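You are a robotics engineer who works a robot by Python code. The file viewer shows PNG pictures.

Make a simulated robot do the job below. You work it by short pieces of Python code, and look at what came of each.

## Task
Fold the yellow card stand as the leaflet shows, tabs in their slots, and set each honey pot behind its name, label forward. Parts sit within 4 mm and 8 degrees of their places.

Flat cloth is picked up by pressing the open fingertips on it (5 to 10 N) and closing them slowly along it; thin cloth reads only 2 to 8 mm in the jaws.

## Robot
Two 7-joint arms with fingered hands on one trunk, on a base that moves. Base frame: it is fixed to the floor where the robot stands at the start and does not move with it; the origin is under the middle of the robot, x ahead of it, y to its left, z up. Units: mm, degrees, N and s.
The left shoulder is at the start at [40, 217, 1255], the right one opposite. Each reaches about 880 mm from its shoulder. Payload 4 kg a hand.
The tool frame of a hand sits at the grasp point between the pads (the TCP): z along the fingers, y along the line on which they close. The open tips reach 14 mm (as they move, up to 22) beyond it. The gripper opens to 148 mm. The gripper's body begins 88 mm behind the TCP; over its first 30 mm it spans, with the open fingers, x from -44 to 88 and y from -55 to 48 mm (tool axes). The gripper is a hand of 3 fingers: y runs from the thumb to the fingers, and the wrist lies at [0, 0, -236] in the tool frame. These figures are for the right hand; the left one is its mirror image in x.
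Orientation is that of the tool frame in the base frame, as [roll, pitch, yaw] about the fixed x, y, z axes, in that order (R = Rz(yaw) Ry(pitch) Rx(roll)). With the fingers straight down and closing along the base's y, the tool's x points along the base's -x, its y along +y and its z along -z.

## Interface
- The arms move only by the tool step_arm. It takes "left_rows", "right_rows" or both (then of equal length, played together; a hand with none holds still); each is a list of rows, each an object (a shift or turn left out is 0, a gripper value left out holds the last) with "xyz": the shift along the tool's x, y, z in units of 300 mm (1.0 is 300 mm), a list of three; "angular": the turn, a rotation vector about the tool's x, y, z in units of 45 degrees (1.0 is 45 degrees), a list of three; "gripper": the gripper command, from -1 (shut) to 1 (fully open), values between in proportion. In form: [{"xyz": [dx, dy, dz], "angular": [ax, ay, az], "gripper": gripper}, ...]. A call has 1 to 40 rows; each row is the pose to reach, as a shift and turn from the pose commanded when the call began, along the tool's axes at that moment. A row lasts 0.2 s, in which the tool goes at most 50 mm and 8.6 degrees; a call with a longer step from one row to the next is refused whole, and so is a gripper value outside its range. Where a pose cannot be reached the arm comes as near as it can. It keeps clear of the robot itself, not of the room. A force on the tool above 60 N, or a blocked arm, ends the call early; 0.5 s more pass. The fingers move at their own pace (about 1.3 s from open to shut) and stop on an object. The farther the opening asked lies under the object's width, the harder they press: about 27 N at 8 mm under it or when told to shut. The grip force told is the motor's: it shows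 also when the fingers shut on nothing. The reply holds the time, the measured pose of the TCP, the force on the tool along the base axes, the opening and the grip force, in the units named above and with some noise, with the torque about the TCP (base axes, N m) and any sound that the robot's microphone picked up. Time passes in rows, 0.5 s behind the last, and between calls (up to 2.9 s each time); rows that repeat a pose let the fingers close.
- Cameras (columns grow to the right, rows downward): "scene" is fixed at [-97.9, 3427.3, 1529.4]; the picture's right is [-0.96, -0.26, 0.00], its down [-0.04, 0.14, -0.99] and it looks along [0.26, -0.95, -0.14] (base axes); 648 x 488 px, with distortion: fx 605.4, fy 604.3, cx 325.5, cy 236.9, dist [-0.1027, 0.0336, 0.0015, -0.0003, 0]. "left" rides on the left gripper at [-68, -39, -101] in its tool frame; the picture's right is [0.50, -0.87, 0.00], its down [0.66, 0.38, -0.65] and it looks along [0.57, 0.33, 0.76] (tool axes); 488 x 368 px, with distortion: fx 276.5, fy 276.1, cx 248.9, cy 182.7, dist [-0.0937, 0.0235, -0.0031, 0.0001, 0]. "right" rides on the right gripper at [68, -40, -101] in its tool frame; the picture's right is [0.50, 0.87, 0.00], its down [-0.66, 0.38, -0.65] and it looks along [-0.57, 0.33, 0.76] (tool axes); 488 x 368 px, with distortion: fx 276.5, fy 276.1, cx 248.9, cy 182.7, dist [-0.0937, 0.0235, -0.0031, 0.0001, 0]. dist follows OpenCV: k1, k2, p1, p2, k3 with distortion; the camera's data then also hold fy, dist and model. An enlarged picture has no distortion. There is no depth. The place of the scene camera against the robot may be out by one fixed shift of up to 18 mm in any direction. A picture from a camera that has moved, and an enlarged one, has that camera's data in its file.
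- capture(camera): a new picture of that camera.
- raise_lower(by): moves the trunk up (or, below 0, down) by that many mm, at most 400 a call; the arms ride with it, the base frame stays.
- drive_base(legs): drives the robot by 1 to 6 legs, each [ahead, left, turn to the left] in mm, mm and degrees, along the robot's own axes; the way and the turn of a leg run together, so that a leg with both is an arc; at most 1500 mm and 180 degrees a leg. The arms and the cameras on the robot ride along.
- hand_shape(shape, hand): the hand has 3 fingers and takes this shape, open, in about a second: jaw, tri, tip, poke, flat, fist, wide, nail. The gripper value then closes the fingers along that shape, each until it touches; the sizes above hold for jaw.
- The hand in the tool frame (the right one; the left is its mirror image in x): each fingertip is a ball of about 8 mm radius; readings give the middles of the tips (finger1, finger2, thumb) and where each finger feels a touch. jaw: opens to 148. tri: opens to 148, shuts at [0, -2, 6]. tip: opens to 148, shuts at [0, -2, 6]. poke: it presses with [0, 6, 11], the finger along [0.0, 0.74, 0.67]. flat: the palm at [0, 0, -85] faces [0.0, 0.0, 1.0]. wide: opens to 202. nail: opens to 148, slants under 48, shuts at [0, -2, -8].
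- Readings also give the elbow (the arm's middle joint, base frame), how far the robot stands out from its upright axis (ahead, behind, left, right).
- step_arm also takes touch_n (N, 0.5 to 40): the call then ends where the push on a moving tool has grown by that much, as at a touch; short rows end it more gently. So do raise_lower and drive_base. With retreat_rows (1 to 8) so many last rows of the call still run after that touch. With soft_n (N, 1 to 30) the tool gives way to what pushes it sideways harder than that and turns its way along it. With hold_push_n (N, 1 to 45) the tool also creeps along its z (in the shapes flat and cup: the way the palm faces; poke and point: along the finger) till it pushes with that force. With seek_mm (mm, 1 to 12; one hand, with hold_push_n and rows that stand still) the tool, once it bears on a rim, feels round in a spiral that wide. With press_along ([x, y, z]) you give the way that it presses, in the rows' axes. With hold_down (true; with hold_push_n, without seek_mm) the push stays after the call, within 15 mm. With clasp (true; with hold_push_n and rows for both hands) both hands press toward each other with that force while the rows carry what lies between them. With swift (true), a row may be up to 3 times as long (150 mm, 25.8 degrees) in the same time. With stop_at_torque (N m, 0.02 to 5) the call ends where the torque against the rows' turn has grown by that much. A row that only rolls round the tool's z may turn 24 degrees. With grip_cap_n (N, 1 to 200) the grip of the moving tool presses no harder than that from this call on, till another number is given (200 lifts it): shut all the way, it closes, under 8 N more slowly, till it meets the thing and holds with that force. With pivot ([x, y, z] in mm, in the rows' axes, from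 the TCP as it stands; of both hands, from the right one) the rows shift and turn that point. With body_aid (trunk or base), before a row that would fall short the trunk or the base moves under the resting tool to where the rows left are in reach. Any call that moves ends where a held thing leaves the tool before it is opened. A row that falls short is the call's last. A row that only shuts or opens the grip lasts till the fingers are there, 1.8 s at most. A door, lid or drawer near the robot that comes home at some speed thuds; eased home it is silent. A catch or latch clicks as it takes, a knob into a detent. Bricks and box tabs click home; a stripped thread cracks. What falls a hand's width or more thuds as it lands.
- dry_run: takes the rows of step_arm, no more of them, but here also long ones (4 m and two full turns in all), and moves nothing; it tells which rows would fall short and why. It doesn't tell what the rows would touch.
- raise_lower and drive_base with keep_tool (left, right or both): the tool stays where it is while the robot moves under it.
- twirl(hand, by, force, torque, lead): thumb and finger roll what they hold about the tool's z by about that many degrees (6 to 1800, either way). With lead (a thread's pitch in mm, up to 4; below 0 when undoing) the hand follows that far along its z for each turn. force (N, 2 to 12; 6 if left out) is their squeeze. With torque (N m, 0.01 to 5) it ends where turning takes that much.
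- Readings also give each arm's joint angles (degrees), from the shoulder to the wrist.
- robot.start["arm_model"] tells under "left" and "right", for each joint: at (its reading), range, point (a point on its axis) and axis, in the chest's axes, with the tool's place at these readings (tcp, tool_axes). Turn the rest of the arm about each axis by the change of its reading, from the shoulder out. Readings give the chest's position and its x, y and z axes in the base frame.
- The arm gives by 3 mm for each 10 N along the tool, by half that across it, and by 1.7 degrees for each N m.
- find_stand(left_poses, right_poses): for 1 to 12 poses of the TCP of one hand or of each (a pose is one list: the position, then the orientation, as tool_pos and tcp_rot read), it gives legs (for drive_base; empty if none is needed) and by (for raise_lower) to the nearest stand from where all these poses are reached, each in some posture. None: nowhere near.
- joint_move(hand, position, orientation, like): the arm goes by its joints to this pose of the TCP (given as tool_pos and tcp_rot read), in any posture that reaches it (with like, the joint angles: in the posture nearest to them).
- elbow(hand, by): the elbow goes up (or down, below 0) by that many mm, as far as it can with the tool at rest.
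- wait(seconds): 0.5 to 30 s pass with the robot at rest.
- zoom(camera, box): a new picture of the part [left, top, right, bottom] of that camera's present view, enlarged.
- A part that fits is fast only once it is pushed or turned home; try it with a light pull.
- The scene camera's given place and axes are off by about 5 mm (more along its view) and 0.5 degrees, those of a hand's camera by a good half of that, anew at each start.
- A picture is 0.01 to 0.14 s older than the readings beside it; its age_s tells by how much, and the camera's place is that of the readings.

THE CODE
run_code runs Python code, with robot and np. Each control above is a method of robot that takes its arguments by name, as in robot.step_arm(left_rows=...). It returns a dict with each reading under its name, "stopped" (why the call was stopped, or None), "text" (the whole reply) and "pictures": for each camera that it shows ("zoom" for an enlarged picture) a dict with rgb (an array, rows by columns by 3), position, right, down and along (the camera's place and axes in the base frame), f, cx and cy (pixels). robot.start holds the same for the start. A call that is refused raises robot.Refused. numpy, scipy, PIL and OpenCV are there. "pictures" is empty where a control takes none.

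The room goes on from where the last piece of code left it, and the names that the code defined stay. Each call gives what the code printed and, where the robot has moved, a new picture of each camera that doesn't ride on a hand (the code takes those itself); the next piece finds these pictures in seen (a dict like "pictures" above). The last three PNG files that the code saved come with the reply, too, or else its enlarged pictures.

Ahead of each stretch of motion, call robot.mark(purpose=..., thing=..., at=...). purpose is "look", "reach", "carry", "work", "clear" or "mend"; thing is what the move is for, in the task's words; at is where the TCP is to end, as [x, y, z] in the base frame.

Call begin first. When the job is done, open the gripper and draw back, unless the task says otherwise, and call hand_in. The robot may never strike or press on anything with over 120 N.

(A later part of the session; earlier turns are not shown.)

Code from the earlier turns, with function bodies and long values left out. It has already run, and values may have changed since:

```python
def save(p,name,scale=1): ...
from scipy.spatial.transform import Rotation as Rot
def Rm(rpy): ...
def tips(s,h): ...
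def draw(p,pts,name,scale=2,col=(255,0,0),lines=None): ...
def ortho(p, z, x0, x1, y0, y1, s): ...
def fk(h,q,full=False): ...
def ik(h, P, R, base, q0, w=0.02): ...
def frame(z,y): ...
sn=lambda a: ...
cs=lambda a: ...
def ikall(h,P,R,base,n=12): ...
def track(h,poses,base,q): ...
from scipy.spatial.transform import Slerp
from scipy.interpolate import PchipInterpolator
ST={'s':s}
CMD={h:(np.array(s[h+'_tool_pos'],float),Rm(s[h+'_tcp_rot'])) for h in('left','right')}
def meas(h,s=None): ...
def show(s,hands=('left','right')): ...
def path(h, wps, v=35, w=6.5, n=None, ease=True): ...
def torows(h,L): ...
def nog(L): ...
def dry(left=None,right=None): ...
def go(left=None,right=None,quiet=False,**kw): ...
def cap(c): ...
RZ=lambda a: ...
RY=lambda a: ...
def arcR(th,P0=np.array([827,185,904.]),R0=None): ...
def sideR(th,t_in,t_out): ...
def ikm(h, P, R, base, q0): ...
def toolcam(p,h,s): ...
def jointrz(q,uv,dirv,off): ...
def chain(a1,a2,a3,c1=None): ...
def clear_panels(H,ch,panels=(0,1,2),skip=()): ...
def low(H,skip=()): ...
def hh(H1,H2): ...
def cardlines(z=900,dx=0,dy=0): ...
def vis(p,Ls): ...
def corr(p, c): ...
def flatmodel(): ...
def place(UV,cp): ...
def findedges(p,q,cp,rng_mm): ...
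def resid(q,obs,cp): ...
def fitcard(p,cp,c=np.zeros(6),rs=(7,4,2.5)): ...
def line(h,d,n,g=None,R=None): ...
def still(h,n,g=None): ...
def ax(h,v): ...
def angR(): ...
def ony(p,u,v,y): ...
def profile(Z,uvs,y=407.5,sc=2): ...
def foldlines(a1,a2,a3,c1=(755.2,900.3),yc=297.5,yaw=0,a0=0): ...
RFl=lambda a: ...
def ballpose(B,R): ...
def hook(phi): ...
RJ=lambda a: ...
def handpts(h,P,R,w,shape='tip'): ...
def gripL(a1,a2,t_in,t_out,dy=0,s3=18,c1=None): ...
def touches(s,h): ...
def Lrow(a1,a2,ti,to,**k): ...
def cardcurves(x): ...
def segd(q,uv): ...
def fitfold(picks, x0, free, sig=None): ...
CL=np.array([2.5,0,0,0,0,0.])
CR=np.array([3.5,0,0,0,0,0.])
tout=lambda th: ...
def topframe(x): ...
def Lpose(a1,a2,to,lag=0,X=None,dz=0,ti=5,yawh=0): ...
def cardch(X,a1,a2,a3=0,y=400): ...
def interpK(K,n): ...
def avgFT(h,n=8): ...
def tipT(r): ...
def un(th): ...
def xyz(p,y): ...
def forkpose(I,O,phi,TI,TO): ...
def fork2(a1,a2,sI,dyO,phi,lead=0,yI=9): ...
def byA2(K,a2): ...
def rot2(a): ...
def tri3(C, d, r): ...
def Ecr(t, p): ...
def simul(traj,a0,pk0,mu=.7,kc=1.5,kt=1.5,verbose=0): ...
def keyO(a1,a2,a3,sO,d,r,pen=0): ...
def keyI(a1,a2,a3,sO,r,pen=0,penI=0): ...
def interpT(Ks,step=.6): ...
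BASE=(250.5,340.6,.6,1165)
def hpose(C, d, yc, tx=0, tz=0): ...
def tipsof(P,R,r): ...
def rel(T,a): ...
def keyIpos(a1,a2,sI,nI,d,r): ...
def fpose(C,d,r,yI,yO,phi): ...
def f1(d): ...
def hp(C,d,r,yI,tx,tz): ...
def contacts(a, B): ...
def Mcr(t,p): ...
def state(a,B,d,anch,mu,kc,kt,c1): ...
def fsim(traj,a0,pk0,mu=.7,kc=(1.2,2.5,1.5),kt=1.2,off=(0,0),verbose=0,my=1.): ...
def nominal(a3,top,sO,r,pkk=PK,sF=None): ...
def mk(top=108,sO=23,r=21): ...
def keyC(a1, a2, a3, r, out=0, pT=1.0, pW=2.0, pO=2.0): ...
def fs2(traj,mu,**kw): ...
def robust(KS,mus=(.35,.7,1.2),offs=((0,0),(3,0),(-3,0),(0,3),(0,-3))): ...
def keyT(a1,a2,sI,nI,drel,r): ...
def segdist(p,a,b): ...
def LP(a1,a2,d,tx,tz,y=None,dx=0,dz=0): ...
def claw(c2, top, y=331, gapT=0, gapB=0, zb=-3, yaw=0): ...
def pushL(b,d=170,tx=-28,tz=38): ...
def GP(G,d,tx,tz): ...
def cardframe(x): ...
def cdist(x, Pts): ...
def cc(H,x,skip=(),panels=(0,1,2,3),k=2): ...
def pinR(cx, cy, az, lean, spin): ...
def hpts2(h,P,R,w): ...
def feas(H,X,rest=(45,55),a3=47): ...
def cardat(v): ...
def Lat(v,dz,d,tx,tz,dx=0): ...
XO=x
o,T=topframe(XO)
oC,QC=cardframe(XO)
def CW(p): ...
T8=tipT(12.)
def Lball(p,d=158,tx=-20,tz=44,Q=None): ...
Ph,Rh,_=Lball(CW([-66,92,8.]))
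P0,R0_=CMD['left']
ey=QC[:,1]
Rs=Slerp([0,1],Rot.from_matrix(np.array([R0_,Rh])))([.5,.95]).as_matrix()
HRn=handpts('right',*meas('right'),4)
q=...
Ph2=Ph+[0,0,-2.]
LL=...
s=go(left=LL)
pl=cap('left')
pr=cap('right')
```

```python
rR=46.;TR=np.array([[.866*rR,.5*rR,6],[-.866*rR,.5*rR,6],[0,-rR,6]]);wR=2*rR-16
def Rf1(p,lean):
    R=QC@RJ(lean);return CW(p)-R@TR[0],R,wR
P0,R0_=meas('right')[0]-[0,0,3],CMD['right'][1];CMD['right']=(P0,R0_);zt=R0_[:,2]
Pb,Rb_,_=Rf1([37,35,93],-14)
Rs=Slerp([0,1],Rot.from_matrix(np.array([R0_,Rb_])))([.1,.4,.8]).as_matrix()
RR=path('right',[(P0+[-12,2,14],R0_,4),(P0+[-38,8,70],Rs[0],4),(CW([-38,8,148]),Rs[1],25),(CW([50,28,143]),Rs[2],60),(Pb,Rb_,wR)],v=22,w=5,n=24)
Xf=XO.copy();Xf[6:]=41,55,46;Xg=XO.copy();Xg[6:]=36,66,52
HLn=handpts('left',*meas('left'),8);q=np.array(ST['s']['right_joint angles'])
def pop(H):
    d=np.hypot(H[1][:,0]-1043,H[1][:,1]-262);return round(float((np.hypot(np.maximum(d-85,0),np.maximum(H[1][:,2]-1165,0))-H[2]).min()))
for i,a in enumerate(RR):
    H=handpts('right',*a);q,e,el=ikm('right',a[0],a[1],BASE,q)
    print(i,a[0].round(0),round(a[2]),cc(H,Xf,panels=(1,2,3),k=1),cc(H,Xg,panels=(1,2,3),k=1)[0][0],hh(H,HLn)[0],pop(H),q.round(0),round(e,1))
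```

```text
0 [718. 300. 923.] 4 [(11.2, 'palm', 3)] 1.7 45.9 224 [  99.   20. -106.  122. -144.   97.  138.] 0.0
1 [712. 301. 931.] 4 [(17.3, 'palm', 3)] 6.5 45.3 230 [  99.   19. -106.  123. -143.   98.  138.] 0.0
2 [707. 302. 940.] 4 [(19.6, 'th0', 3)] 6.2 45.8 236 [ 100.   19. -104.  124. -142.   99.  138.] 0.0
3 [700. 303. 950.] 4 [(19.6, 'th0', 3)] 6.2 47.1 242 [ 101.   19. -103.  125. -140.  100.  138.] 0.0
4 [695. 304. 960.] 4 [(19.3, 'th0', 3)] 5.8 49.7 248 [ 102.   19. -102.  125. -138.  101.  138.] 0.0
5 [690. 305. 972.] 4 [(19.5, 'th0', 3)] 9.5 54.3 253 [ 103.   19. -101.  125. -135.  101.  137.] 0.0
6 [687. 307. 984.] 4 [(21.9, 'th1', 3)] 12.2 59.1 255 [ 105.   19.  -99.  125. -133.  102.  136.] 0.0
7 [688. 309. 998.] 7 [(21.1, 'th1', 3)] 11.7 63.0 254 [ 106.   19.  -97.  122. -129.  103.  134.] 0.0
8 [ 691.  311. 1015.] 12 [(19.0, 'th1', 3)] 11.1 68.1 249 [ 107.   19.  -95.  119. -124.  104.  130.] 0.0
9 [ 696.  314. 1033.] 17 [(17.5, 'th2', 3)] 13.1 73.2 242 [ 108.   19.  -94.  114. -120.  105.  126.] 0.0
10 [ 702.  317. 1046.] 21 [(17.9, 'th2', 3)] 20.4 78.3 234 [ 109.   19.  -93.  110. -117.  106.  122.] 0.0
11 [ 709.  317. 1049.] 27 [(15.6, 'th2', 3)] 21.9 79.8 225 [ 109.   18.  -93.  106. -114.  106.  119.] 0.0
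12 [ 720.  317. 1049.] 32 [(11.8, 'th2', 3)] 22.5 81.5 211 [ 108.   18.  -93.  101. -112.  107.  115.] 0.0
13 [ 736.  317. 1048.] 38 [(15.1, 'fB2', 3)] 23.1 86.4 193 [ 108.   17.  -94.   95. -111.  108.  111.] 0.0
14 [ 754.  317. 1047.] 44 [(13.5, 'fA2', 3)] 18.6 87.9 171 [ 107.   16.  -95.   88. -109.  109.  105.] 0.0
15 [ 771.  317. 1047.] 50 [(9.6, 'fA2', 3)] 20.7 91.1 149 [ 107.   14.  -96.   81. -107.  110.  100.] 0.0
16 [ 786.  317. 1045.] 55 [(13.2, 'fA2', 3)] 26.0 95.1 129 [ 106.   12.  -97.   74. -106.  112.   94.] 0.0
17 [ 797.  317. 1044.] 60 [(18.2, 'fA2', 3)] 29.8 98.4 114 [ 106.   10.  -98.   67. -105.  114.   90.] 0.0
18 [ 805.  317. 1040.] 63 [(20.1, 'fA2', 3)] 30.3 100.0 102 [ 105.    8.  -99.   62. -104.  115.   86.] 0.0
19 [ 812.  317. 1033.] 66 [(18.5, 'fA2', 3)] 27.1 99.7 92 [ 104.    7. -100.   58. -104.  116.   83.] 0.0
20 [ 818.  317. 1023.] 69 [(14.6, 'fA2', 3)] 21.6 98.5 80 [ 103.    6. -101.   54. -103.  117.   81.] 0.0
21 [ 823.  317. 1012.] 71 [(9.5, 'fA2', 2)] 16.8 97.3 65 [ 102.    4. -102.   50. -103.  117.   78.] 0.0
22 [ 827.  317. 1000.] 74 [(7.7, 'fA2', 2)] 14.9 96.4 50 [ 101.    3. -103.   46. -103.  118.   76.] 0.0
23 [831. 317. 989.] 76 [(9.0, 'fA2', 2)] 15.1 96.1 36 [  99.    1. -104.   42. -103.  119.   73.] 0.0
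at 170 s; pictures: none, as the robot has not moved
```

```python
RR=path('right',[(P0+[-14,2,13],R0_,4),(P0+[-42,8,70],Rs[0],4),(CW([-38,8,152]),Rs[1],25),(CW([52,28,147]),Rs[2],60),(Pb,Rb_,wR)],v=22,w=5,n=23)
RR=[(P0,R0_,4)]+RR
LL=[(CMD['left'][0]+[0,0,-2.5],CMD['left'][1],None)]*len(RR)
robot.mark(purpose='reach',thing='card stand: outside of the top',at=[float(a) for a in Pb])
s=go(left=LL,right=RR)
print(((tips(s,'right')-oC)@QC).round(1),touches(s,'right'))
pl=cap('left');pr=cap('right')
draw(corr(pl,CL),None,'l.png',2,lines=vis(pl,list(cardcurves(Xf).values())))
draw(corr(pr,CR),None,'r.png',2,lines=vis(pr,list(cardcurves(Xf).values())));save(pr,'r2.png',2)
```

```text
t 175.7 stopped: None
  left pos [690.3, 401.7, 920.4] rot [162.4, 45.8, 73.6] F [-1.3, 0.0, 11.2] M [0.02, -0.07, 0.03] w 7.9 gf 0.0
    tips [[-9.0, 6.2, 4.8], [10.7, 6.6, 5.7], [0.5, -12.5, 6.4]] q [51.1, 44.5, -53.8, 118.8, -114.5, 73.7, -149.3]
  right pos [830.9, 314.9, 988.2] rot [172.5, -12.5, -161.9] F [0.3, -0.6, -0.8] M [0.01, 0.0, 0.01] w 75.6 gf 0.0
    tips [[40.3, 22.4, 6.4], [-39.8, 23.3, 6.3], [-0.2, -45.5, 6.6]] q [100.1, 1.8, -105.0, 42.9, -100.8, 118.3, 73.1]
  > left_touch: [-, [17.9, 5.1, 11.7], -]
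  > left joints allow a turn about the tool's z of: [20.0, -360.0]
  > right joints allow a turn about the tool's z of: [100.0, -240.0]
[[ 37.6  32.3  92.6]
 [104.5  73.   75.5]
 [104.3  -6.4  75. ]] None
at 176 s; pictures: scene, l.png, r.png, r2.png
```

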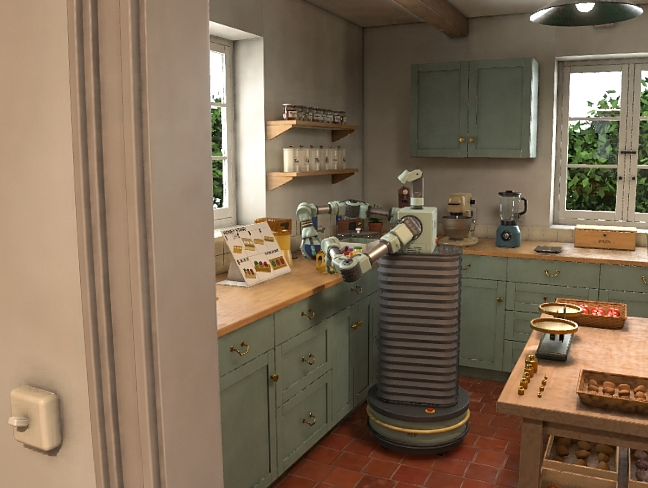

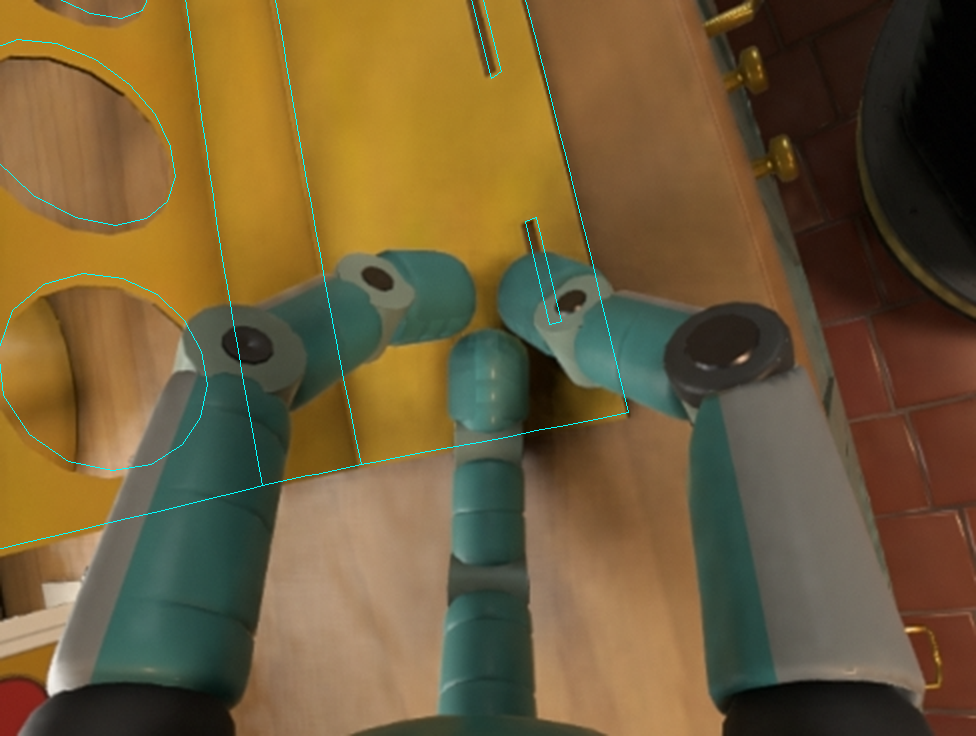

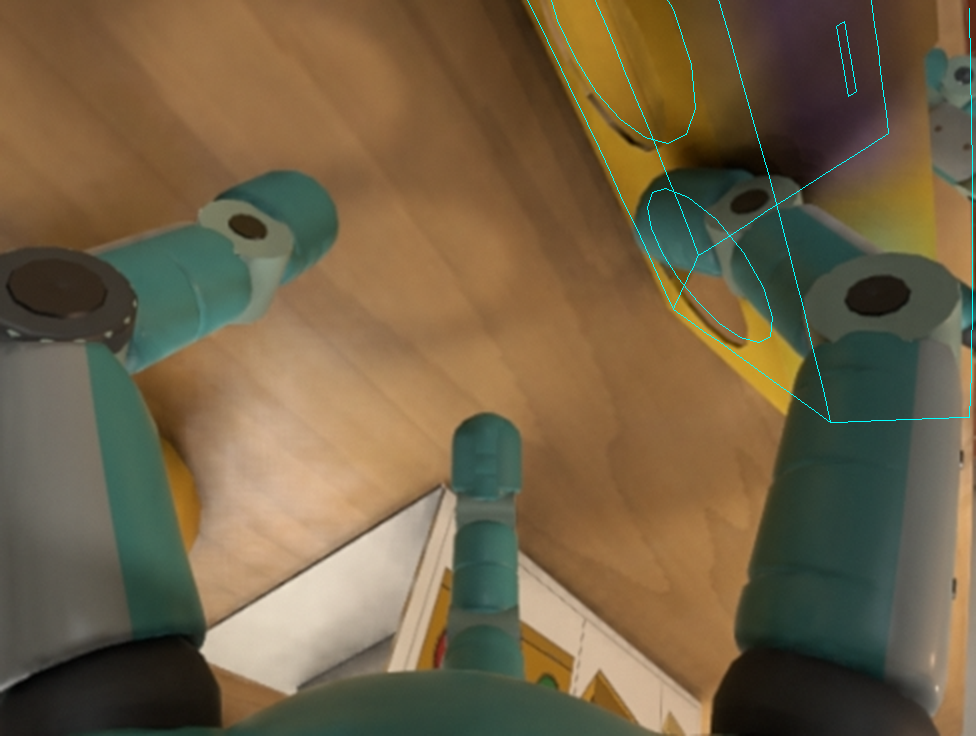

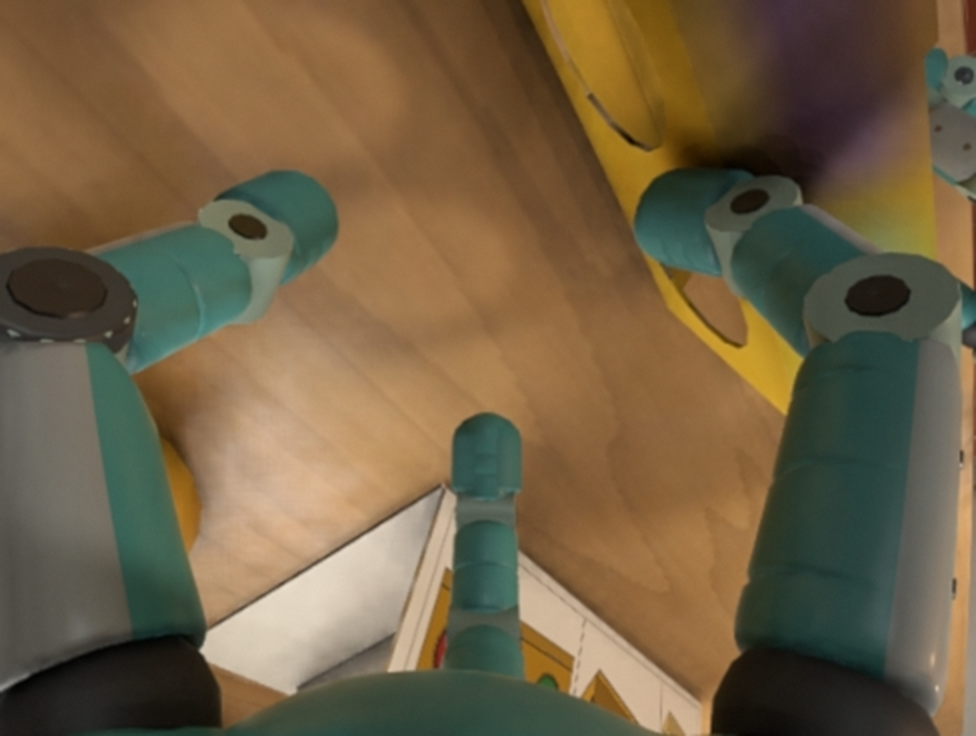

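```python
pkL=[('c2',186,5),('c2',215,240),('c1',272,5),('c1',305,220),('c1+bL',357,470),('c0+bL',628,414),('c0',525,5),('tL',5,555),('tL',100,527),('hM',100,233),('hM',172,180),('hM',30,57),('hL',80,286),('hL',110,478),('hL',185,325),('sM',492,77),('sL',528,221)]
pkR=[('c2',522,3),('c2+tL',668,308),('tL',785,413),('hM',650,149),('hM',543,10),('hM',640,60),('hL',738,346),('hL',745,320),('c3',672,10),('c3',715,140),('c4',937,30),('c4',934,240)]
x,res=fitfold([(corr(pl,CL),2,pkL),(corr(pr,CR),2,pkR)],Xf,[0,1,3,6,7,8]);print(x.round(1),res.round(1))
XS_=x;oC,QC=cardframe(x)
print(((tips(s,'right')-oC)@QC).round(1),((tips(s,'left')-oC)@QC).round(1));print(chain(*x[6:],(0,0)).round(1))
draw(corr(pr,CR),None,'r.png',2,lines=vis(pr,list(cardcurves(x).values())))
```

```text
[743.1 301.8 901.  -12.2   0.    0.   38.9  52.9  45.5] [-0.7  2.5  1.   3.8  2.6 -1.   0.  -0.1 -1.  -1.6  1.   0.1 -0.9 -0.
 -1.4  0.9  0.9  0.9 -0.5 -0.5  0.7 -0.3 -0.6  4.3  0.2  6.3  2.2  1.9
 -0.6  0.6 -8.1  2. ]
[[ 36.9  31.   92.6]
 [104.   71.2  75.5]
 [103.2  -8.2  75. ]] [[-65.9  77.8  24. ]
 [-64.3  90.9   9.3]
 [-83.1  80.6  12.2]]
[[  0.    0. ]
 [ 25.4  20.5]
 [ 22.8 101.6]
 [ -1.1 123.7]]
at 176 s; pictures: r.png
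```

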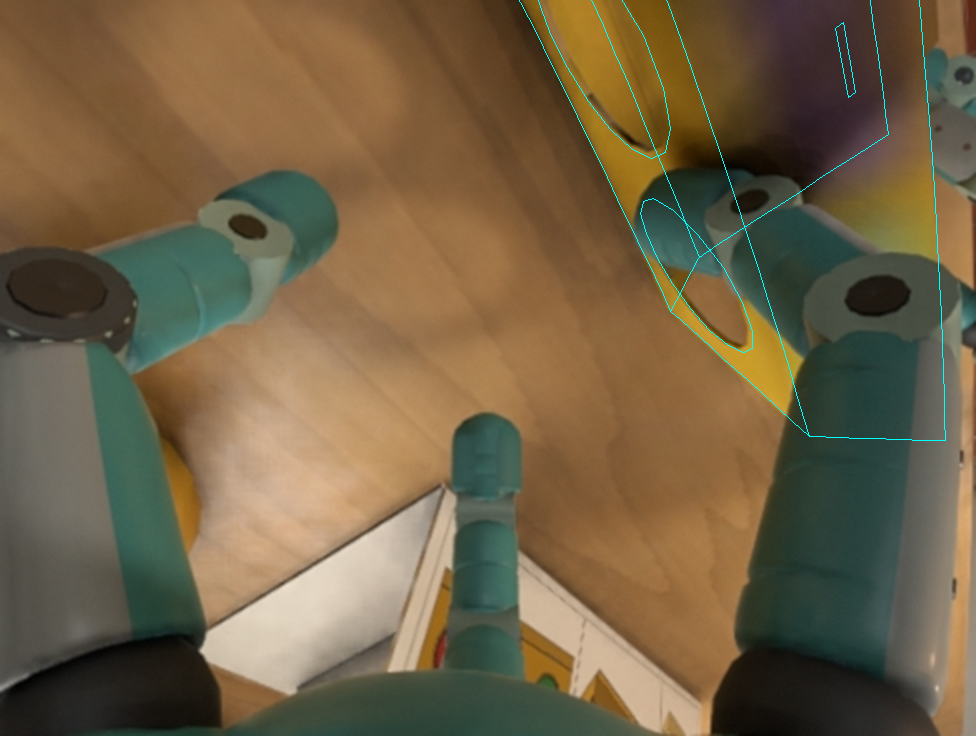

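```python
def f1pos(a1,a2,s_,gap=0):
    ch=chain(a1,a2,0,(0,0));u,n=un(a1+a2);p=ch[1]+u*s_-n*(8.2+gap);return [p[0],34,p[1]]
tops=[92,108,125,145,168];A1=[39,43,48,56,68]
N=28;t=np.arange(1,N+1)/N;tt=t-.45*np.sin(2*np.pi*t)/(2*np.pi);TP=87+81*tt
CMD['right']=(meas('right')[0],CMD['right'][1])
RR=[];AS=[]
for top in TP:
    a1=float(PchipInterpolator([85]+tops,[38]+A1)(top));s_=np.interp(top,[92,168],[73.5,66]);ln=np.interp(top,[92,150,168],[-14,-12,-8])
    p=f1pos(a1,top-a1,s_);p[1]=np.interp(top,[87,100],[31.5,34])
    RR.append(Rf1(p,ln)[:2]+(None,));AS.append((a1,top-a1,46))
print(RR[0][0]-CMD['right'][0])
PP=dict(d=172,tx=-26,tz=40)
Pw,Rw,_=Lball(CW([-106,140,34]),**PP)
P0,R0_=CMD['left']
i0=8
Lm=nog(path('left',[(P0+QC@[0,4,9],R0_),(P0+QC@[-10,32,17],Slerp([0,1],Rot.from_matrix(np.array([R0_,Rw])))(.3).as_matrix()),(Pw,Rw)],v=10,w=5,n=11))
LL=[(P0,R0_,None)]*i0+Lm+[Lm[-1]]*(N-i0-len(Lm))
qL=np.array(ST['s']['left_joint angles']);qR=np.array(ST['s']['right_joint angles'])
for i in range(N):
    x=XS_.copy();x[6:]=AS[i];HL=handpts('left',*LL[i][:2],8);HR=handpts('right',*RR[i][:2],wR)
    qL,eL,_=ikm('left',*LL[i][:2],BASE,qL);qR,eR,_=ikm('right',*RR[i][:2],BASE,qR)
    if i>5: print(i,round(TP[i]),cc(HL,x,panels=(2,3),k=1),cc(HR,x,panels=(1,2,3),k=1,skip=('fA2',)),hh(HL,HR),qL[[3,6]].round(0),round(eL),round(eR))
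```

```text
[-1.37  0.78  1.05]
6 101 [(50.6, 'palm', 3)] [(3.3, 'fA1', 3)] (83.3, 'fB0', 'fA2') [ 118. -150.] 0 0
7 104 [(45.3, 'fB0', 3)] [(3.8, 'fA1', 2)] (80.0, 'fB0', 'fA2') [ 118. -150.] 0 0
8 108 [(35.7, 'fB0', 3)] [(4.2, 'fA1', 2)] (76.5, 'fB0', 'fA2') [ 118. -150.] 0 0
9 111 [(27.4, 'fB0', 3)] [(4.7, 'fA1', 2)] (74.7, 'fB1', 'fA2') [ 118. -150.] 0 0
10 115 [(21.2, 'fB0', 3)] [(5.3, 'fA1', 2)] (76.1, 'fB1', 'fA2') [ 119. -151.] 0 0
11 119 [(15.6, 'fB0', 3)] [(6.0, 'fA1', 2)] (79.8, 'fB1', 'fA2') [ 119. -153.] 0 0
12 123 [(13.3, 'fB0', 3)] [(6.7, 'fA1', 2)] (84.7, 'fB1', 'fA2') [ 120. -155.] 0 0
13 128 [(14.7, 'fB1', 3)] [(7.5, 'fA1', 2)] (88.3, 'fB1', 'fA2') [ 121. -156.] 0 0
14 132 [(16.9, 'fB1', 3)] [(8.3, 'fA1', 2)] (91.8, 'fB1', 'fA2') [ 122. -157.] 0 0
15 136 [(19.2, 'fB1', 3)] [(9.2, 'fA1', 2)] (95.5, 'fB1', 'fA2') [ 123. -159.] 0 0
16 140 [(21.0, 'fB1', 3)] [(10.0, 'fA1', 2)] (98.4, 'fB2', 'fA2') [ 125. -159.] 0 0
17 144 [(23.5, 'fB1', 3)] [(10.8, 'fA1', 2)] (100.3, 'fB2', 'fA2') [ 126. -160.] 0 0
18 147 [(25.4, 'fB2', 3)] [(11.6, 'fA1', 2)] (102.2, 'fB2', 'fA2') [ 128. -160.] 0 0
19 151 [(21.7, 'fB2', 3)] [(12.3, 'fA1', 2)] (99.9, 'fB2', 'fA2') [ 128. -160.] 0 0
20 154 [(18.9, 'fB2', 3)] [(12.8, 'fA1', 2)] (97.9, 'fB2', 'fA2') [ 128. -160.] 0 0
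21 156 [(17.2, 'fB2', 3)] [(13.3, 'fA1', 2)] (96.3, 'fB2', 'fA2') [ 128. -160.] 0 0
22 159 [(16.6, 'fB2', 3)] [(13.0, 'fB2', 1)] (95.0, 'fB2', 'fA2') [ 128. -160.] 0 0
23 161 [(16.7, 'fB2', 3)] [(11.0, 'fB2', 1)] (93.8, 'fB2', 'fA2') [ 128. -160.] 0 0
24 163 [(17.4, 'fB2', 3)] [(9.2, 'fB2', 1)] (92.9, 'fB2', 'fA1') [ 128. -160.] 0 0
25 165 [(18.5, 'fB2', 3)] [(7.6, 'fB2', 1)] (91.8, 'fB2', 'fA1') [ 128. -160.] 0 0
26 166 [(19.8, 'fB2', 3)] [(6.1, 'fB2', 1)] (90.8, 'fB2', 'fA1') [ 128. -160.] 0 0
27 168 [(21.3, 'fB2', 3)] [(4.7, 'fB2', 1)] (90.0, 'fB2', 'fA1') [ 128. -160.] 0 0
at 176 s; pictures: none, as the robot has not moved
```

```python
robot.mark(purpose='work',thing='card stand: fold the top over',at=[float(a) for a in RR[-1][0]])
s=go(left=LL[:17],right=RR[:17])
print(((tips(s,'right')-oC)@QC).round(1),touches(s,'right'))
pl=cap('left');pr=cap('right');XP=XS_.copy();XP[6:]=AS[16];print(XP)
draw(corr(pl,CL),None,'l.png',2,lines=vis(pl,list(cardcurves(XP).values())))
draw(corr(pr,CR),None,'r.png',2,lines=vis(pr,list(cardcurves(XP).values())))
```

```text
t 179.6 stopped: None
  left pos [672.0, 453.3, 939.2] rot [149.2, 44.1, 61.9] F [0.0, 0.4, 0.1] M [-0.04, -0.02, -0.01] w 8.1 gf 0.0
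    tips [[-9.9, 6.6, 5.9], [11.1, 5.7, 6.5], [0.5, -12.5, 6.4]] q [45.6, 55.3, -48.0, 125.3, -108.1, 66.8, -158.7]
  right pos [768.6, 330.9, 974.7] rot [173.3, -11.1, -161.6] F [-0.2, -1.0, -0.3] M [0.0, 0.03, -0.01] w 75.6 gf 0.0
    tips [[40.3, 22.4, 6.4], [-39.8, 23.3, 6.3], [-0.2, -45.5, 6.6]] q [99.2, 10.2, -98.7, 71.1, -102.2, 109.4, 97.0]
  > left joints allow a turn about the tool's z of: [10.0, -360.0]
  > right joints allow a turn about the tool's z of: [80.0, -270.0]
[[-27.5  33.2  77.8]
 [ 39.7  73.9  62.6]
 [ 39.6  -5.5  62. ]] None
[743.06 301.78 901.   -12.16   0.     0.    53.71  86.09  46.  ]
at 180 s; pictures: scene, l.png, r.png
```

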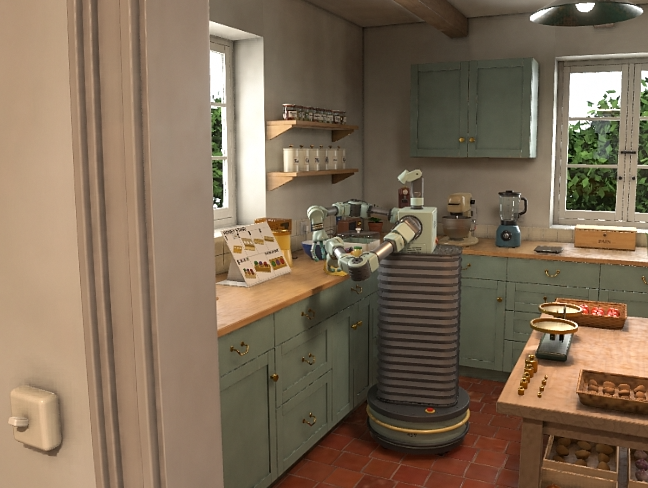

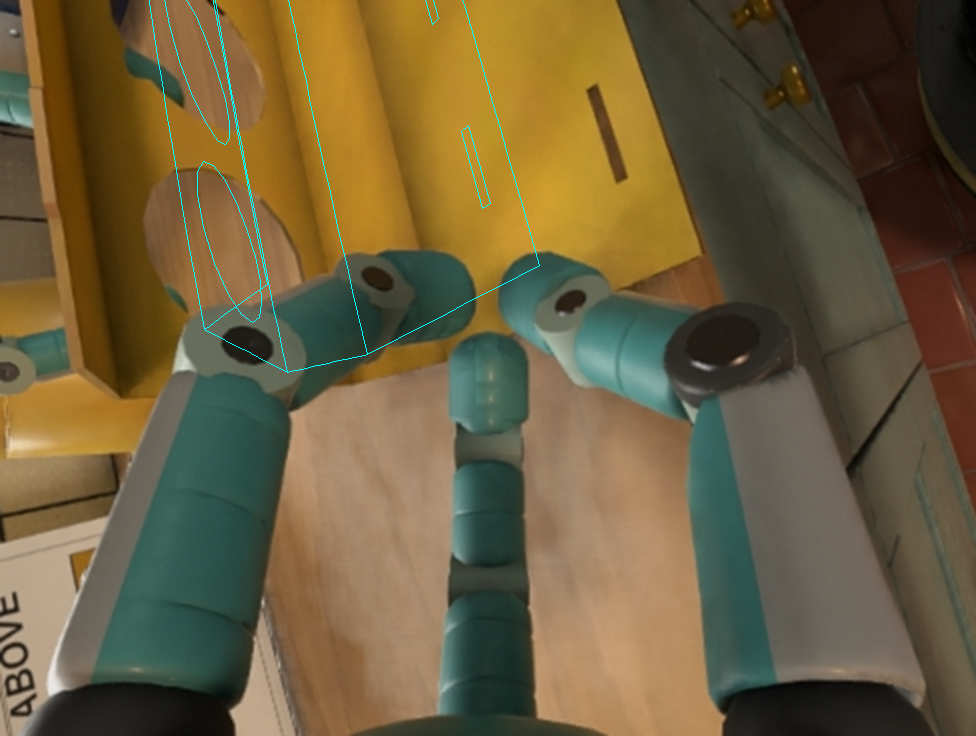

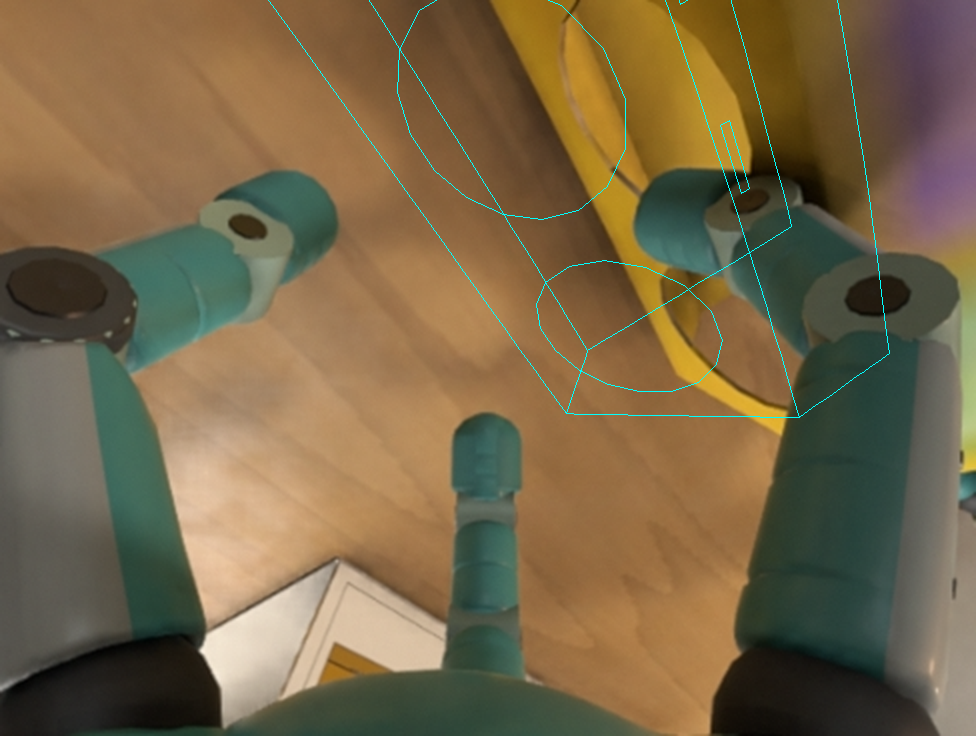

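```python
LV=pl;RV=pr
pkL=[('c0+bL',703,256),('c0',620,5),('bL',600,295),('c1',356,10),('c1',410,220),('c2',268,10),('c2',320,230),('wL',400,373),('c3+fL',118,398),('c3',65,10),('fL+c4',76,370),('c4',25,5),('tL',160,396),('sL',592,86),('sL',621,181),('hL',195,168),('hL',144,225),('hL',300,260),('hM',265,90),('hM',235,132),('hM',125,60)]
pkR=[('c2',492,3),('c2+tL',677,374),('tL',780,435),('hM',560,60),('hM',635,192),('hM',750,150),('hM',700,40),('hL',660,295),('hL',785,408),('hL',700,365),('c3',800,20),('c3',825,170)]
x,res=fitfold([(corr(pl,CL),2,pkL),(corr(pr,CR),2,pkR)],[703,310,901,-12,0,0,42,62,46],[0,1,3,5,6,7,8]);print(x.round(1),res.round(1))
XV=x;oC,QC=cardframe(x)
C=cardcurves(x);print({k:(C[k][-1].round(1).tolist(),C[k][0].round(1).tolist()) for k in('c0','c1','c2','c3','c4')})
o,T=topframe(x);print(((tips(s,'right')-o)@T).round(1))
draw(corr(pl,CL),None,'l.png',2,lines=vis(pl,list(cardcurves(x).values())))
draw(corr(pr,CR),None,'r.png',2,lines=vis(pr,list(cardcurves(x).values())))
```

```text
[702.  326.7 901.  -12.1   0.    2.4  48.   56.9  50.5] [ 0.  -0.1 -1.3  1.6  1.9  0.8  3.3  0.4 -0.3 -0.3 -1.5 -1.9 -3.  -1.1
  0.2 -2.3 -4.8  1.4 -0.4  0.3 -0.4 -0.4  0.5  4.7 -0.7  0.3 -1.5 -0.3
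 -2.1  1.6  2.9 -2.1 -2.7  3.2 -2.3 -3.2  0.3]
{'c0': ([632.8, 454.1, 897.0], [586.5, 239.0, 897.0]), 'c1': ([725.1, 434.3, 901.0], [678.8, 219.2, 901.0]), 'c2': ([745.4, 429.9, 926.1], [699.1, 214.8, 926.1]), 'c3': ([721.7, 435.0, 1003.6], [675.4, 219.9, 1003.6]), 'c4': ([692.2, 441.3, 1015.9], [645.9, 226.3, 1015.9])}
[[ 51.1  17.4 -13. ]
 [ 16.4  58.2 -72.7]
 [ 16.  -21.2 -72.4]]
at 180 s; pictures: l.png, r.png
```

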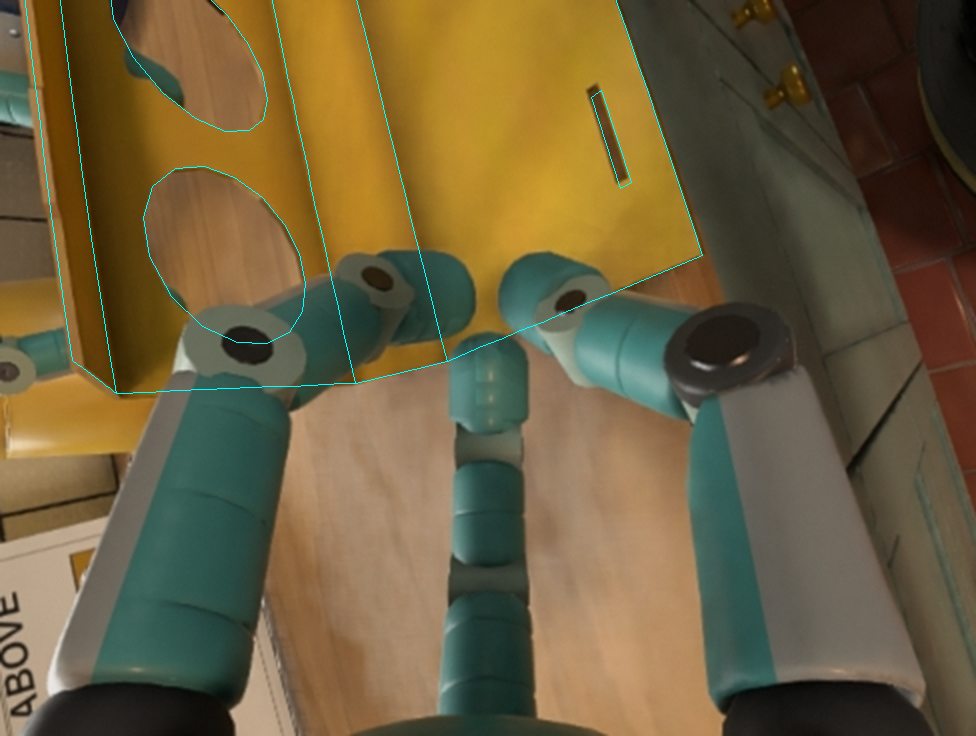

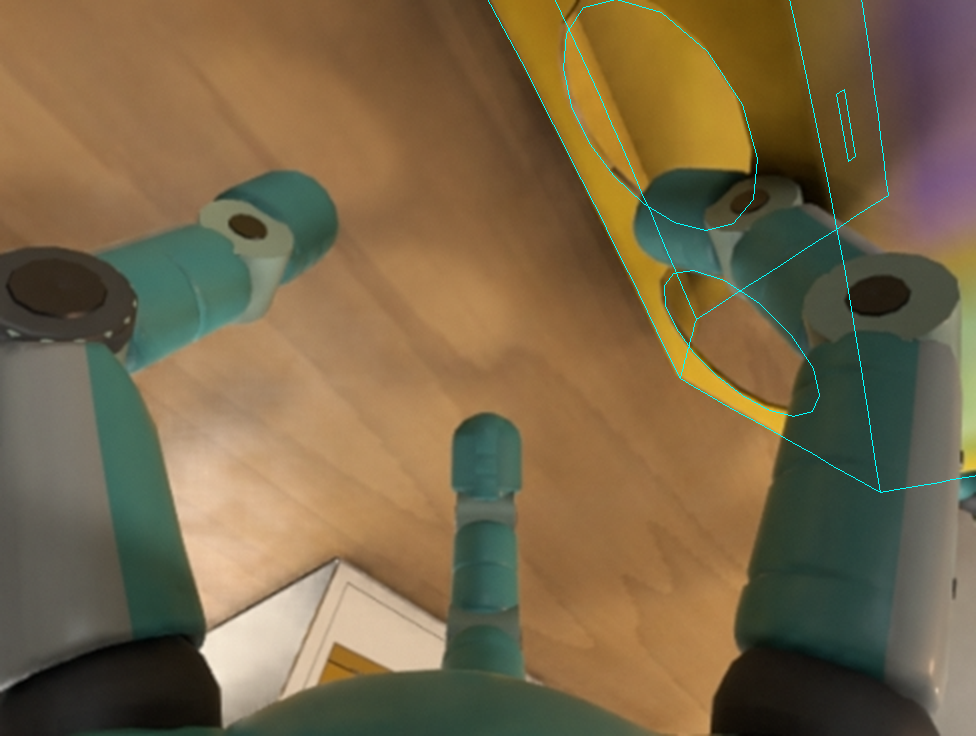

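```python
XV[6]+=XV[5];XV[5]=0
SP=62.
def pinchpose(x,tx,tz,lag=0,yin=9.5,nc=-2.5):
    o,T=topframe(x);R=Rm([0,0,x[3]])@hpose((0,0),x[6]+x[7]-60-lag,0,tx,tz)[1]
    return o+T@np.array([SP,110-yin,nc])-R@np.array([0,0,6.]),R
Pq,Rq_=pinchpose(XV,2,5);P0,R0_=meas('left');CMD['left']=(P0,CMD['left'][1]);ey=QC[:,1]
Rs=Slerp([0,1],Rot.from_matrix(np.array([CMD['left'][1],Rq_])))([.3,.7]).as_matrix()
LL=path('left',[(P0+ey*16+[10,0,26],Rs[0],14),(Pq+ey*36+[-10,0,0],Rs[1],22),(Pq+ey*28,Rq_,24)],v=20,w=7.6,n=19,ease=False)
PR0=CMD['right'][0];Rup=QC@RJ(-5)
RR=nog(path('right',[(PR0+[8,-2,20],CMD['right'][1]),(PR0+[2,-4,66],Rup)],n=9));RR+= [RR[-1]]*(len(LL)-len(RR))
qL=np.array(ST['s']['left_joint angles'])
for i in range(0,len(LL),2):
    HL=handpts('left',*LL[i]);HR=handpts('right',*RR[i][:2],wR);qL,eL,_=ikm('left',*LL[i][:2],BASE,qL)
    print(i,cc(HL,XV,k=1),low(HL)[0],cc(HR,XV,k=1),hh(HL,HR)[0],qL.round(0),round(eL))
print(max(np.degrees(Rot.from_matrix(a[1].T@b[1]).magnitude()) for a,b in zip(LL,LL[1:])),(RR[-1][0]+TR@Rup.T).round(0))
```

```text
0 [(16.2, 'fB0', 3)] ('fA2', 25.2) [(6.8, 'fA2', 2)] 101.5 [  46.   55.  -48.  122. -104.   70. -158.] 0
2 [(19.6, 'fB1', 3)] ('fA2', 32.2) [(15.3, 'fA2', 2)] 108.9 [  49.   54.  -47.  117.  -98.   76. -154.] 0
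4 [(23.5, 'fB1', 3)] ('fA1', 38.3) [(19.7, 'fA2', 2)] 113.2 [  51.   52.  -48.  110.  -93.   82. -150.] 0
6 [(22.8, 'fB1', 2)] ('fA1', 42.5) [(25.6, 'fA2', 2)] 115.0 [  53.   50.  -48.  104.  -89.   87. -145.] 0
8 [(15.6, 'fB2', 2)] ('fA0', 47.4) [(32.2, 'fA2', 2)] 112.6 [  55.   47.  -49.   96.  -86.   92. -140.] 0
10 [(13.8, 'fB2', 2)] ('fA0', 51.4) [(32.2, 'fA2', 2)] 105.8 [  56.   44.  -50.   89.  -82.   97. -135.] 0
12 [(10.9, 'th2', 3)] ('fA0', 54.0) [(32.2, 'fA2', 2)] 102.5 [  57.   42.  -50.   83.  -79.   99. -128.] 0
14 [(10.0, 'th2', 3)] ('fA0', 56.1) [(32.2, 'fA2', 2)] 101.4 [  55.   41.  -50.   79.  -75.  100. -120.] 0
16 [(10.3, 'th2', 2)] ('fB0', 58.5) [(32.2, 'fA2', 2)] 98.7 [  53.   40.  -49.   77.  -71.  100. -111.] 0
18 [(12.2, 'th2', 2)] ('fB0', 46.5) [(32.2, 'fA2', 2)] 92.8 [  51.   40.  -48.   77.  -67.   97. -100.] 0
6.533928023027969 [[ 725.  337. 1038.]
 [ 800.  361. 1032.]
 [ 784.  284. 1032.]]
at 180 s; pictures: none, as the robot has not moved
```

```python
robot.mark(purpose='mend',thing='card stand: left edge of the top',at=[float(a) for a in Pq])
s=go(left=LL,right=RR)
pl=cap('left');pr=cap('right')
draw(corr(pl,CL),None,'l.png',2,lines=vis(pl,list(cardcurves(XV).values())));save(pl,'l2.png',2)
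draw(corr(pr,CR),None,'r.png',2,lines=vis(pr,list(cardcurves(XV).values())))
```

```text
t 184.0 stopped: None
  left pos [733.4, 456.5, 987.6] rot [-95.0, -12.6, 167.1] F [0.7, 0.4, 0.3] M [-0.01, -0.03, 0.0] w 21.8 gf 0.0
    tips [[-17.8, 10.4, 6.0], [16.9, 9.9, 6.1], [0.6, -19.1, 5.8]] q [49.9, 39.7, -46.4, 78.7, -67.9, 96.2, -98.3]
  right pos [770.3, 326.8, 1040.4] rot [177.4, -4.5, -162.3] F [0.3, 0.3, 0.6] M [0.0, 0.02, 0.0] w 75.6 gf 0.1
    tips [[40.3, 22.4, 6.4], [-39.8, 23.3, 6.3], [-0.2, -45.5, 6.6]] q [107.1, 11.6, -97.7, 76.6, -103.9, 110.9, 100.7]
  > left joints allow a turn about the tool's z of: [70.0, -320.0]
  > right joints allow a turn about the tool's z of: [100.0, -270.0]
at 184 s; pictures: scene, l.png, l2.png, r.png
```

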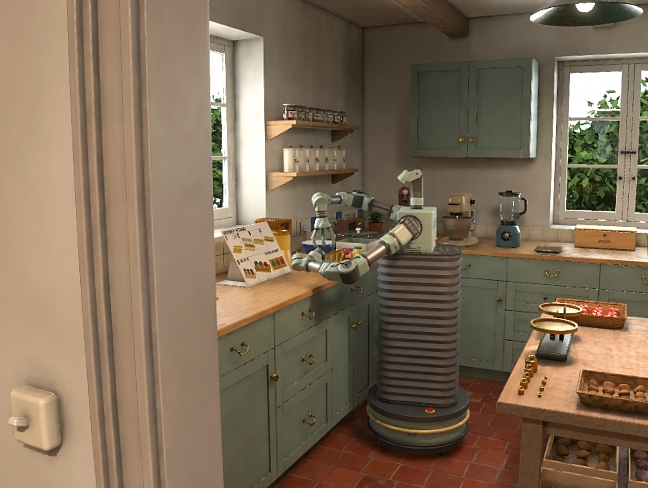

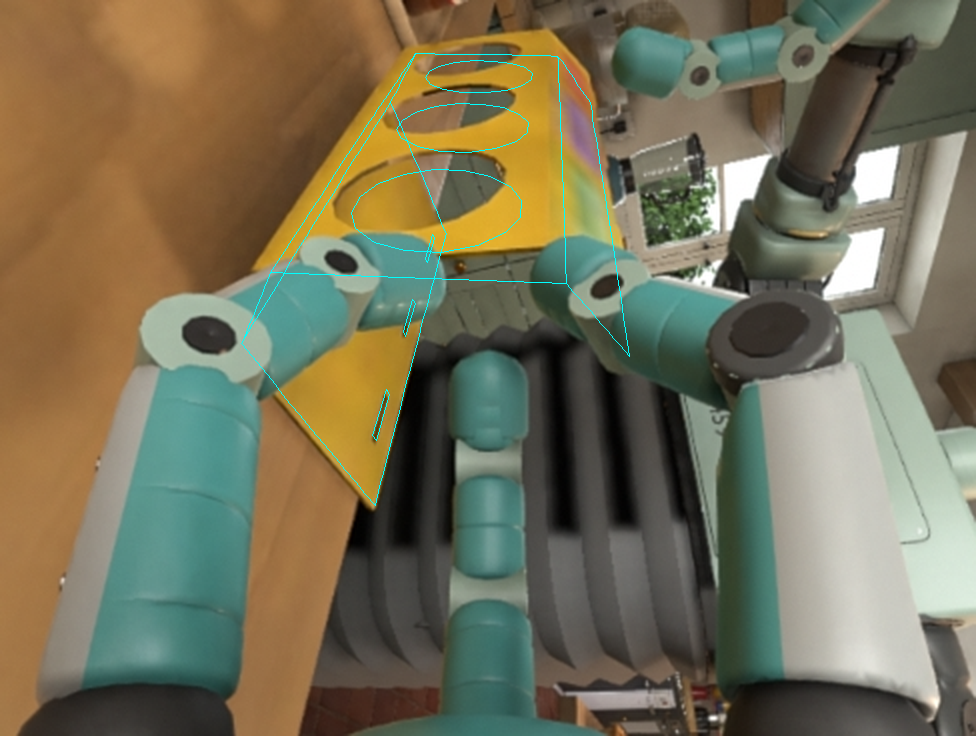

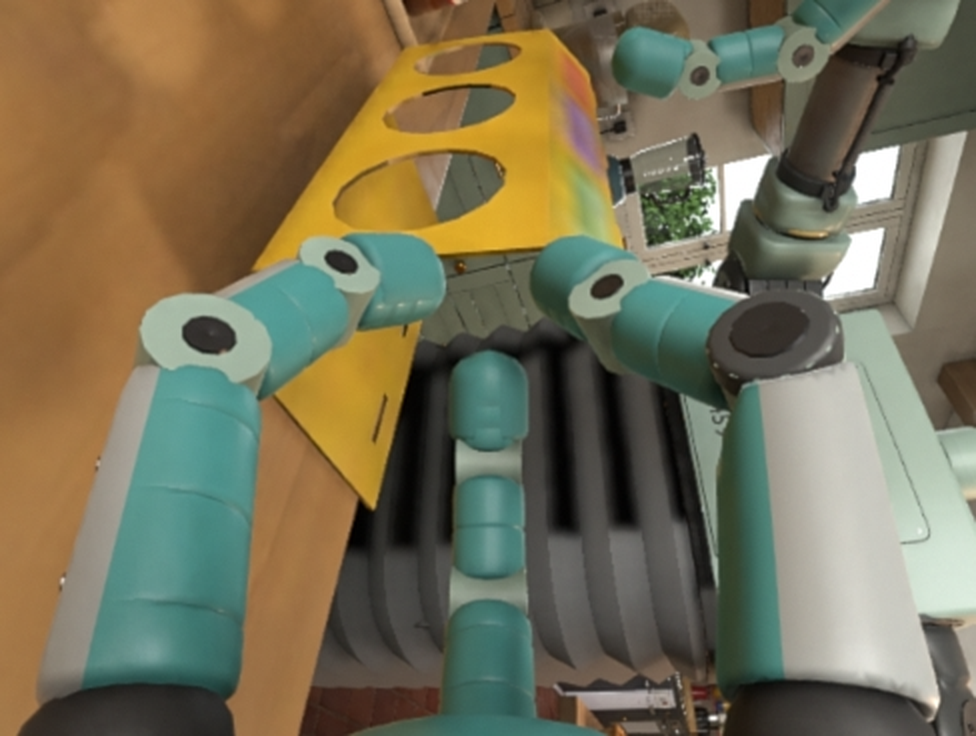

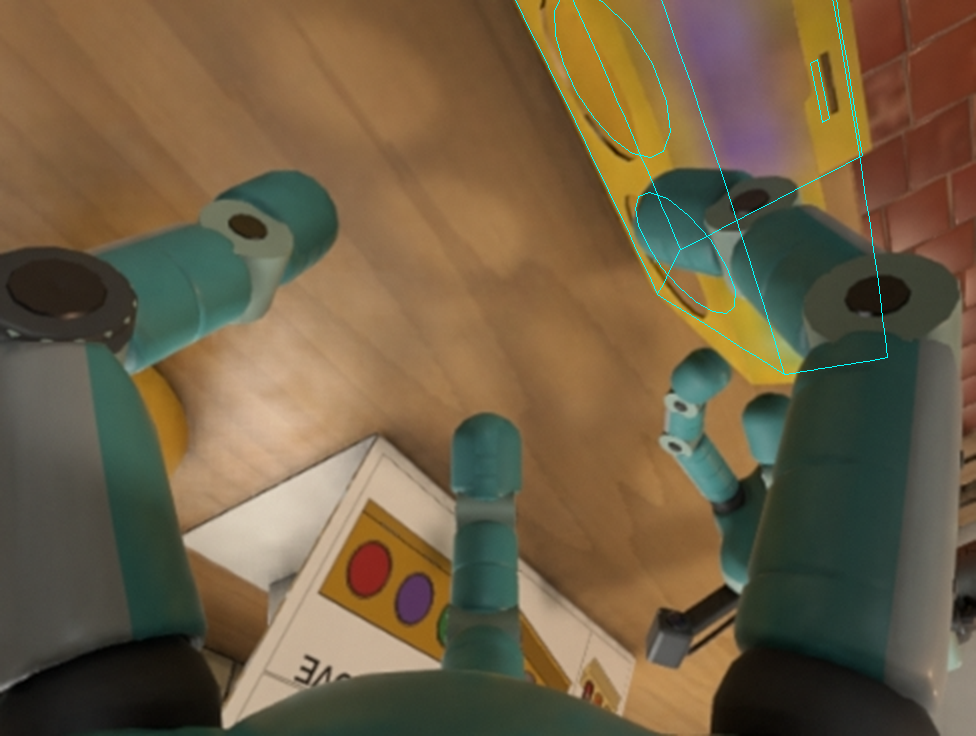

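```python
pkL=[('c2',256,268),('c2+tR',404,47),('c2',330,160),('tL',440,253),('tL',530,248),('c3+tR',550,29),('c3',550,200),('c4',622,240),('c4+fR',590,75),('c0+bL',374,510),('bL',285,408),('c0',415,350),('sL',376,442),
 ('hL',450,150),('hL',506,172),('hL',334,203),('hL',400,230),('hM',480,85),('hM',516,97),('hM',384,118),('hM',430,133),('hR',490,43),('hR',440,75)]
x,res=fitfold([(corr(pl,CL),2,pkL)],XV,[0,1,3,6,7,8]);print(x.round(1),res.round(1))
XW=x;oC,QC=cardframe(x)
Pq,Rq_=pinchpose(XW,3,5,lag=-3);print(Pq,CMD['left'][0],meas('left')[0])
o,T=topframe(XW);print(((tipsof(Pq,Rq_,19)-o)@T).round(1))
rows=nog(path('left',[(Pq+QC[:,1]*17,Rq_),(Pq,Rq_)],v=8,n=6))
for a in rows: print(cc(handpts('left',a[0],a[1],22),XW,k=1))
draw(corr(pl,CL),None,'l.png',2,lines=vis(pl,list(cardcurves(x).values())))
```

```text
[703.2 329.3 901.  -11.7   0.    0.   42.   57.6  50.4] [-1.5  1.1 -0.8 -1.6 -0.9  0.4 -0.1  0.4  0.5 -0.9  0.2  1.1  0.  -0.2
 -0.9 -0.2 -0.2  0.4  0.2  0.2  1.3  0.4  0.1 -0.1  0.6  0.2  0.7]
[741.17 430.16 984.88] [734.95 457.17 986.57] [733.4 456.5 987.6]
[[ 46.1 101.  -12.9]
 [ 61.1 101.8  16.4]
 [ 78.9  98.6 -11.1]]
[(3.9, 'th2', 2)]
[(3.8, 'th2', 2)]
[(3.4, 'th2', 2)]
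[(3.1, 'th2', 2)]
[(3.1, 'th2', 2)]
[(2.1, 'th2', 2)]
at 184 s; pictures: l.png
```

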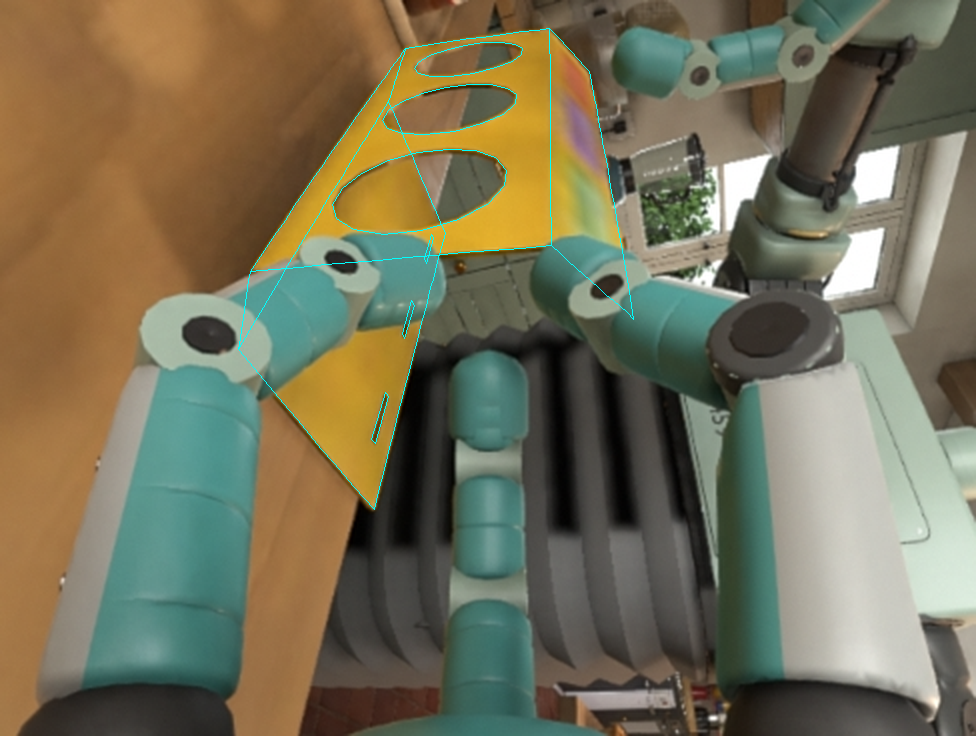

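```python
Pe=pinchpose(XW,3,5,lag=-3,nc=-4.5)[0];Pq,Rq_=pinchpose(XW,3,5,lag=-3,nc=-3,yin=9)
rows=nog(path('left',[(Pe+QC[:,1]*21,Rq_),(Pe+QC[:,1]*8,Rq_),(Pq,Rq_)],v=8,n=6))
robot.mark(purpose='reach',thing='card stand: left edge of the top',at=[float(a) for a in Pq])
s=go(left=rows+[(Pq,Rq_,None),(Pq,Rq_,0.)])
print(((tips(s,'left')-o)@T).round(1),touches(s,'left'))
pl=cap('left');pr=cap('right')
draw(corr(pl,CL),None,'l.png',2,lines=vis(pl,list(cardcurves(XW).values())))
draw(corr(pr,CR),None,'r.png',2,lines=vis(pr,list(cardcurves(XW).values())))
```

```text
t 187.1 stopped: None
  left pos [742.2, 431.5, 984.0] rot [-94.8, -17.3, 166.8] F [-0.2, 0.1, 0.2] M [0.02, 0.02, -0.02] w 1.7 gf 26.8
    tips [[-5.0, 3.0, 3.7], [8.0, 4.1, 6.2], [1.0, -5.8, 4.7]] q [51.1, 36.4, -47.7, 77.1, -68.2, 94.4, -92.8]
  > left_mean force: [0.0, 0.12, -0.05]
  > left_touch: [-, [4.1, 1.7, 5.3], -]
  > right_mean force: [0.14, -0.25, 0.06]
  > left joints allow a turn about the tool's z of: [80.0, -310.0]
[[ 56.3 104.5  -6.4]
 [ 61.  102.4   5.9]
 [ 66.8 102.8  -4.9]] [None, array([736.6, 427.5, 983.2]), None]
at 187 s; pictures: scene, l.png, r.png
```

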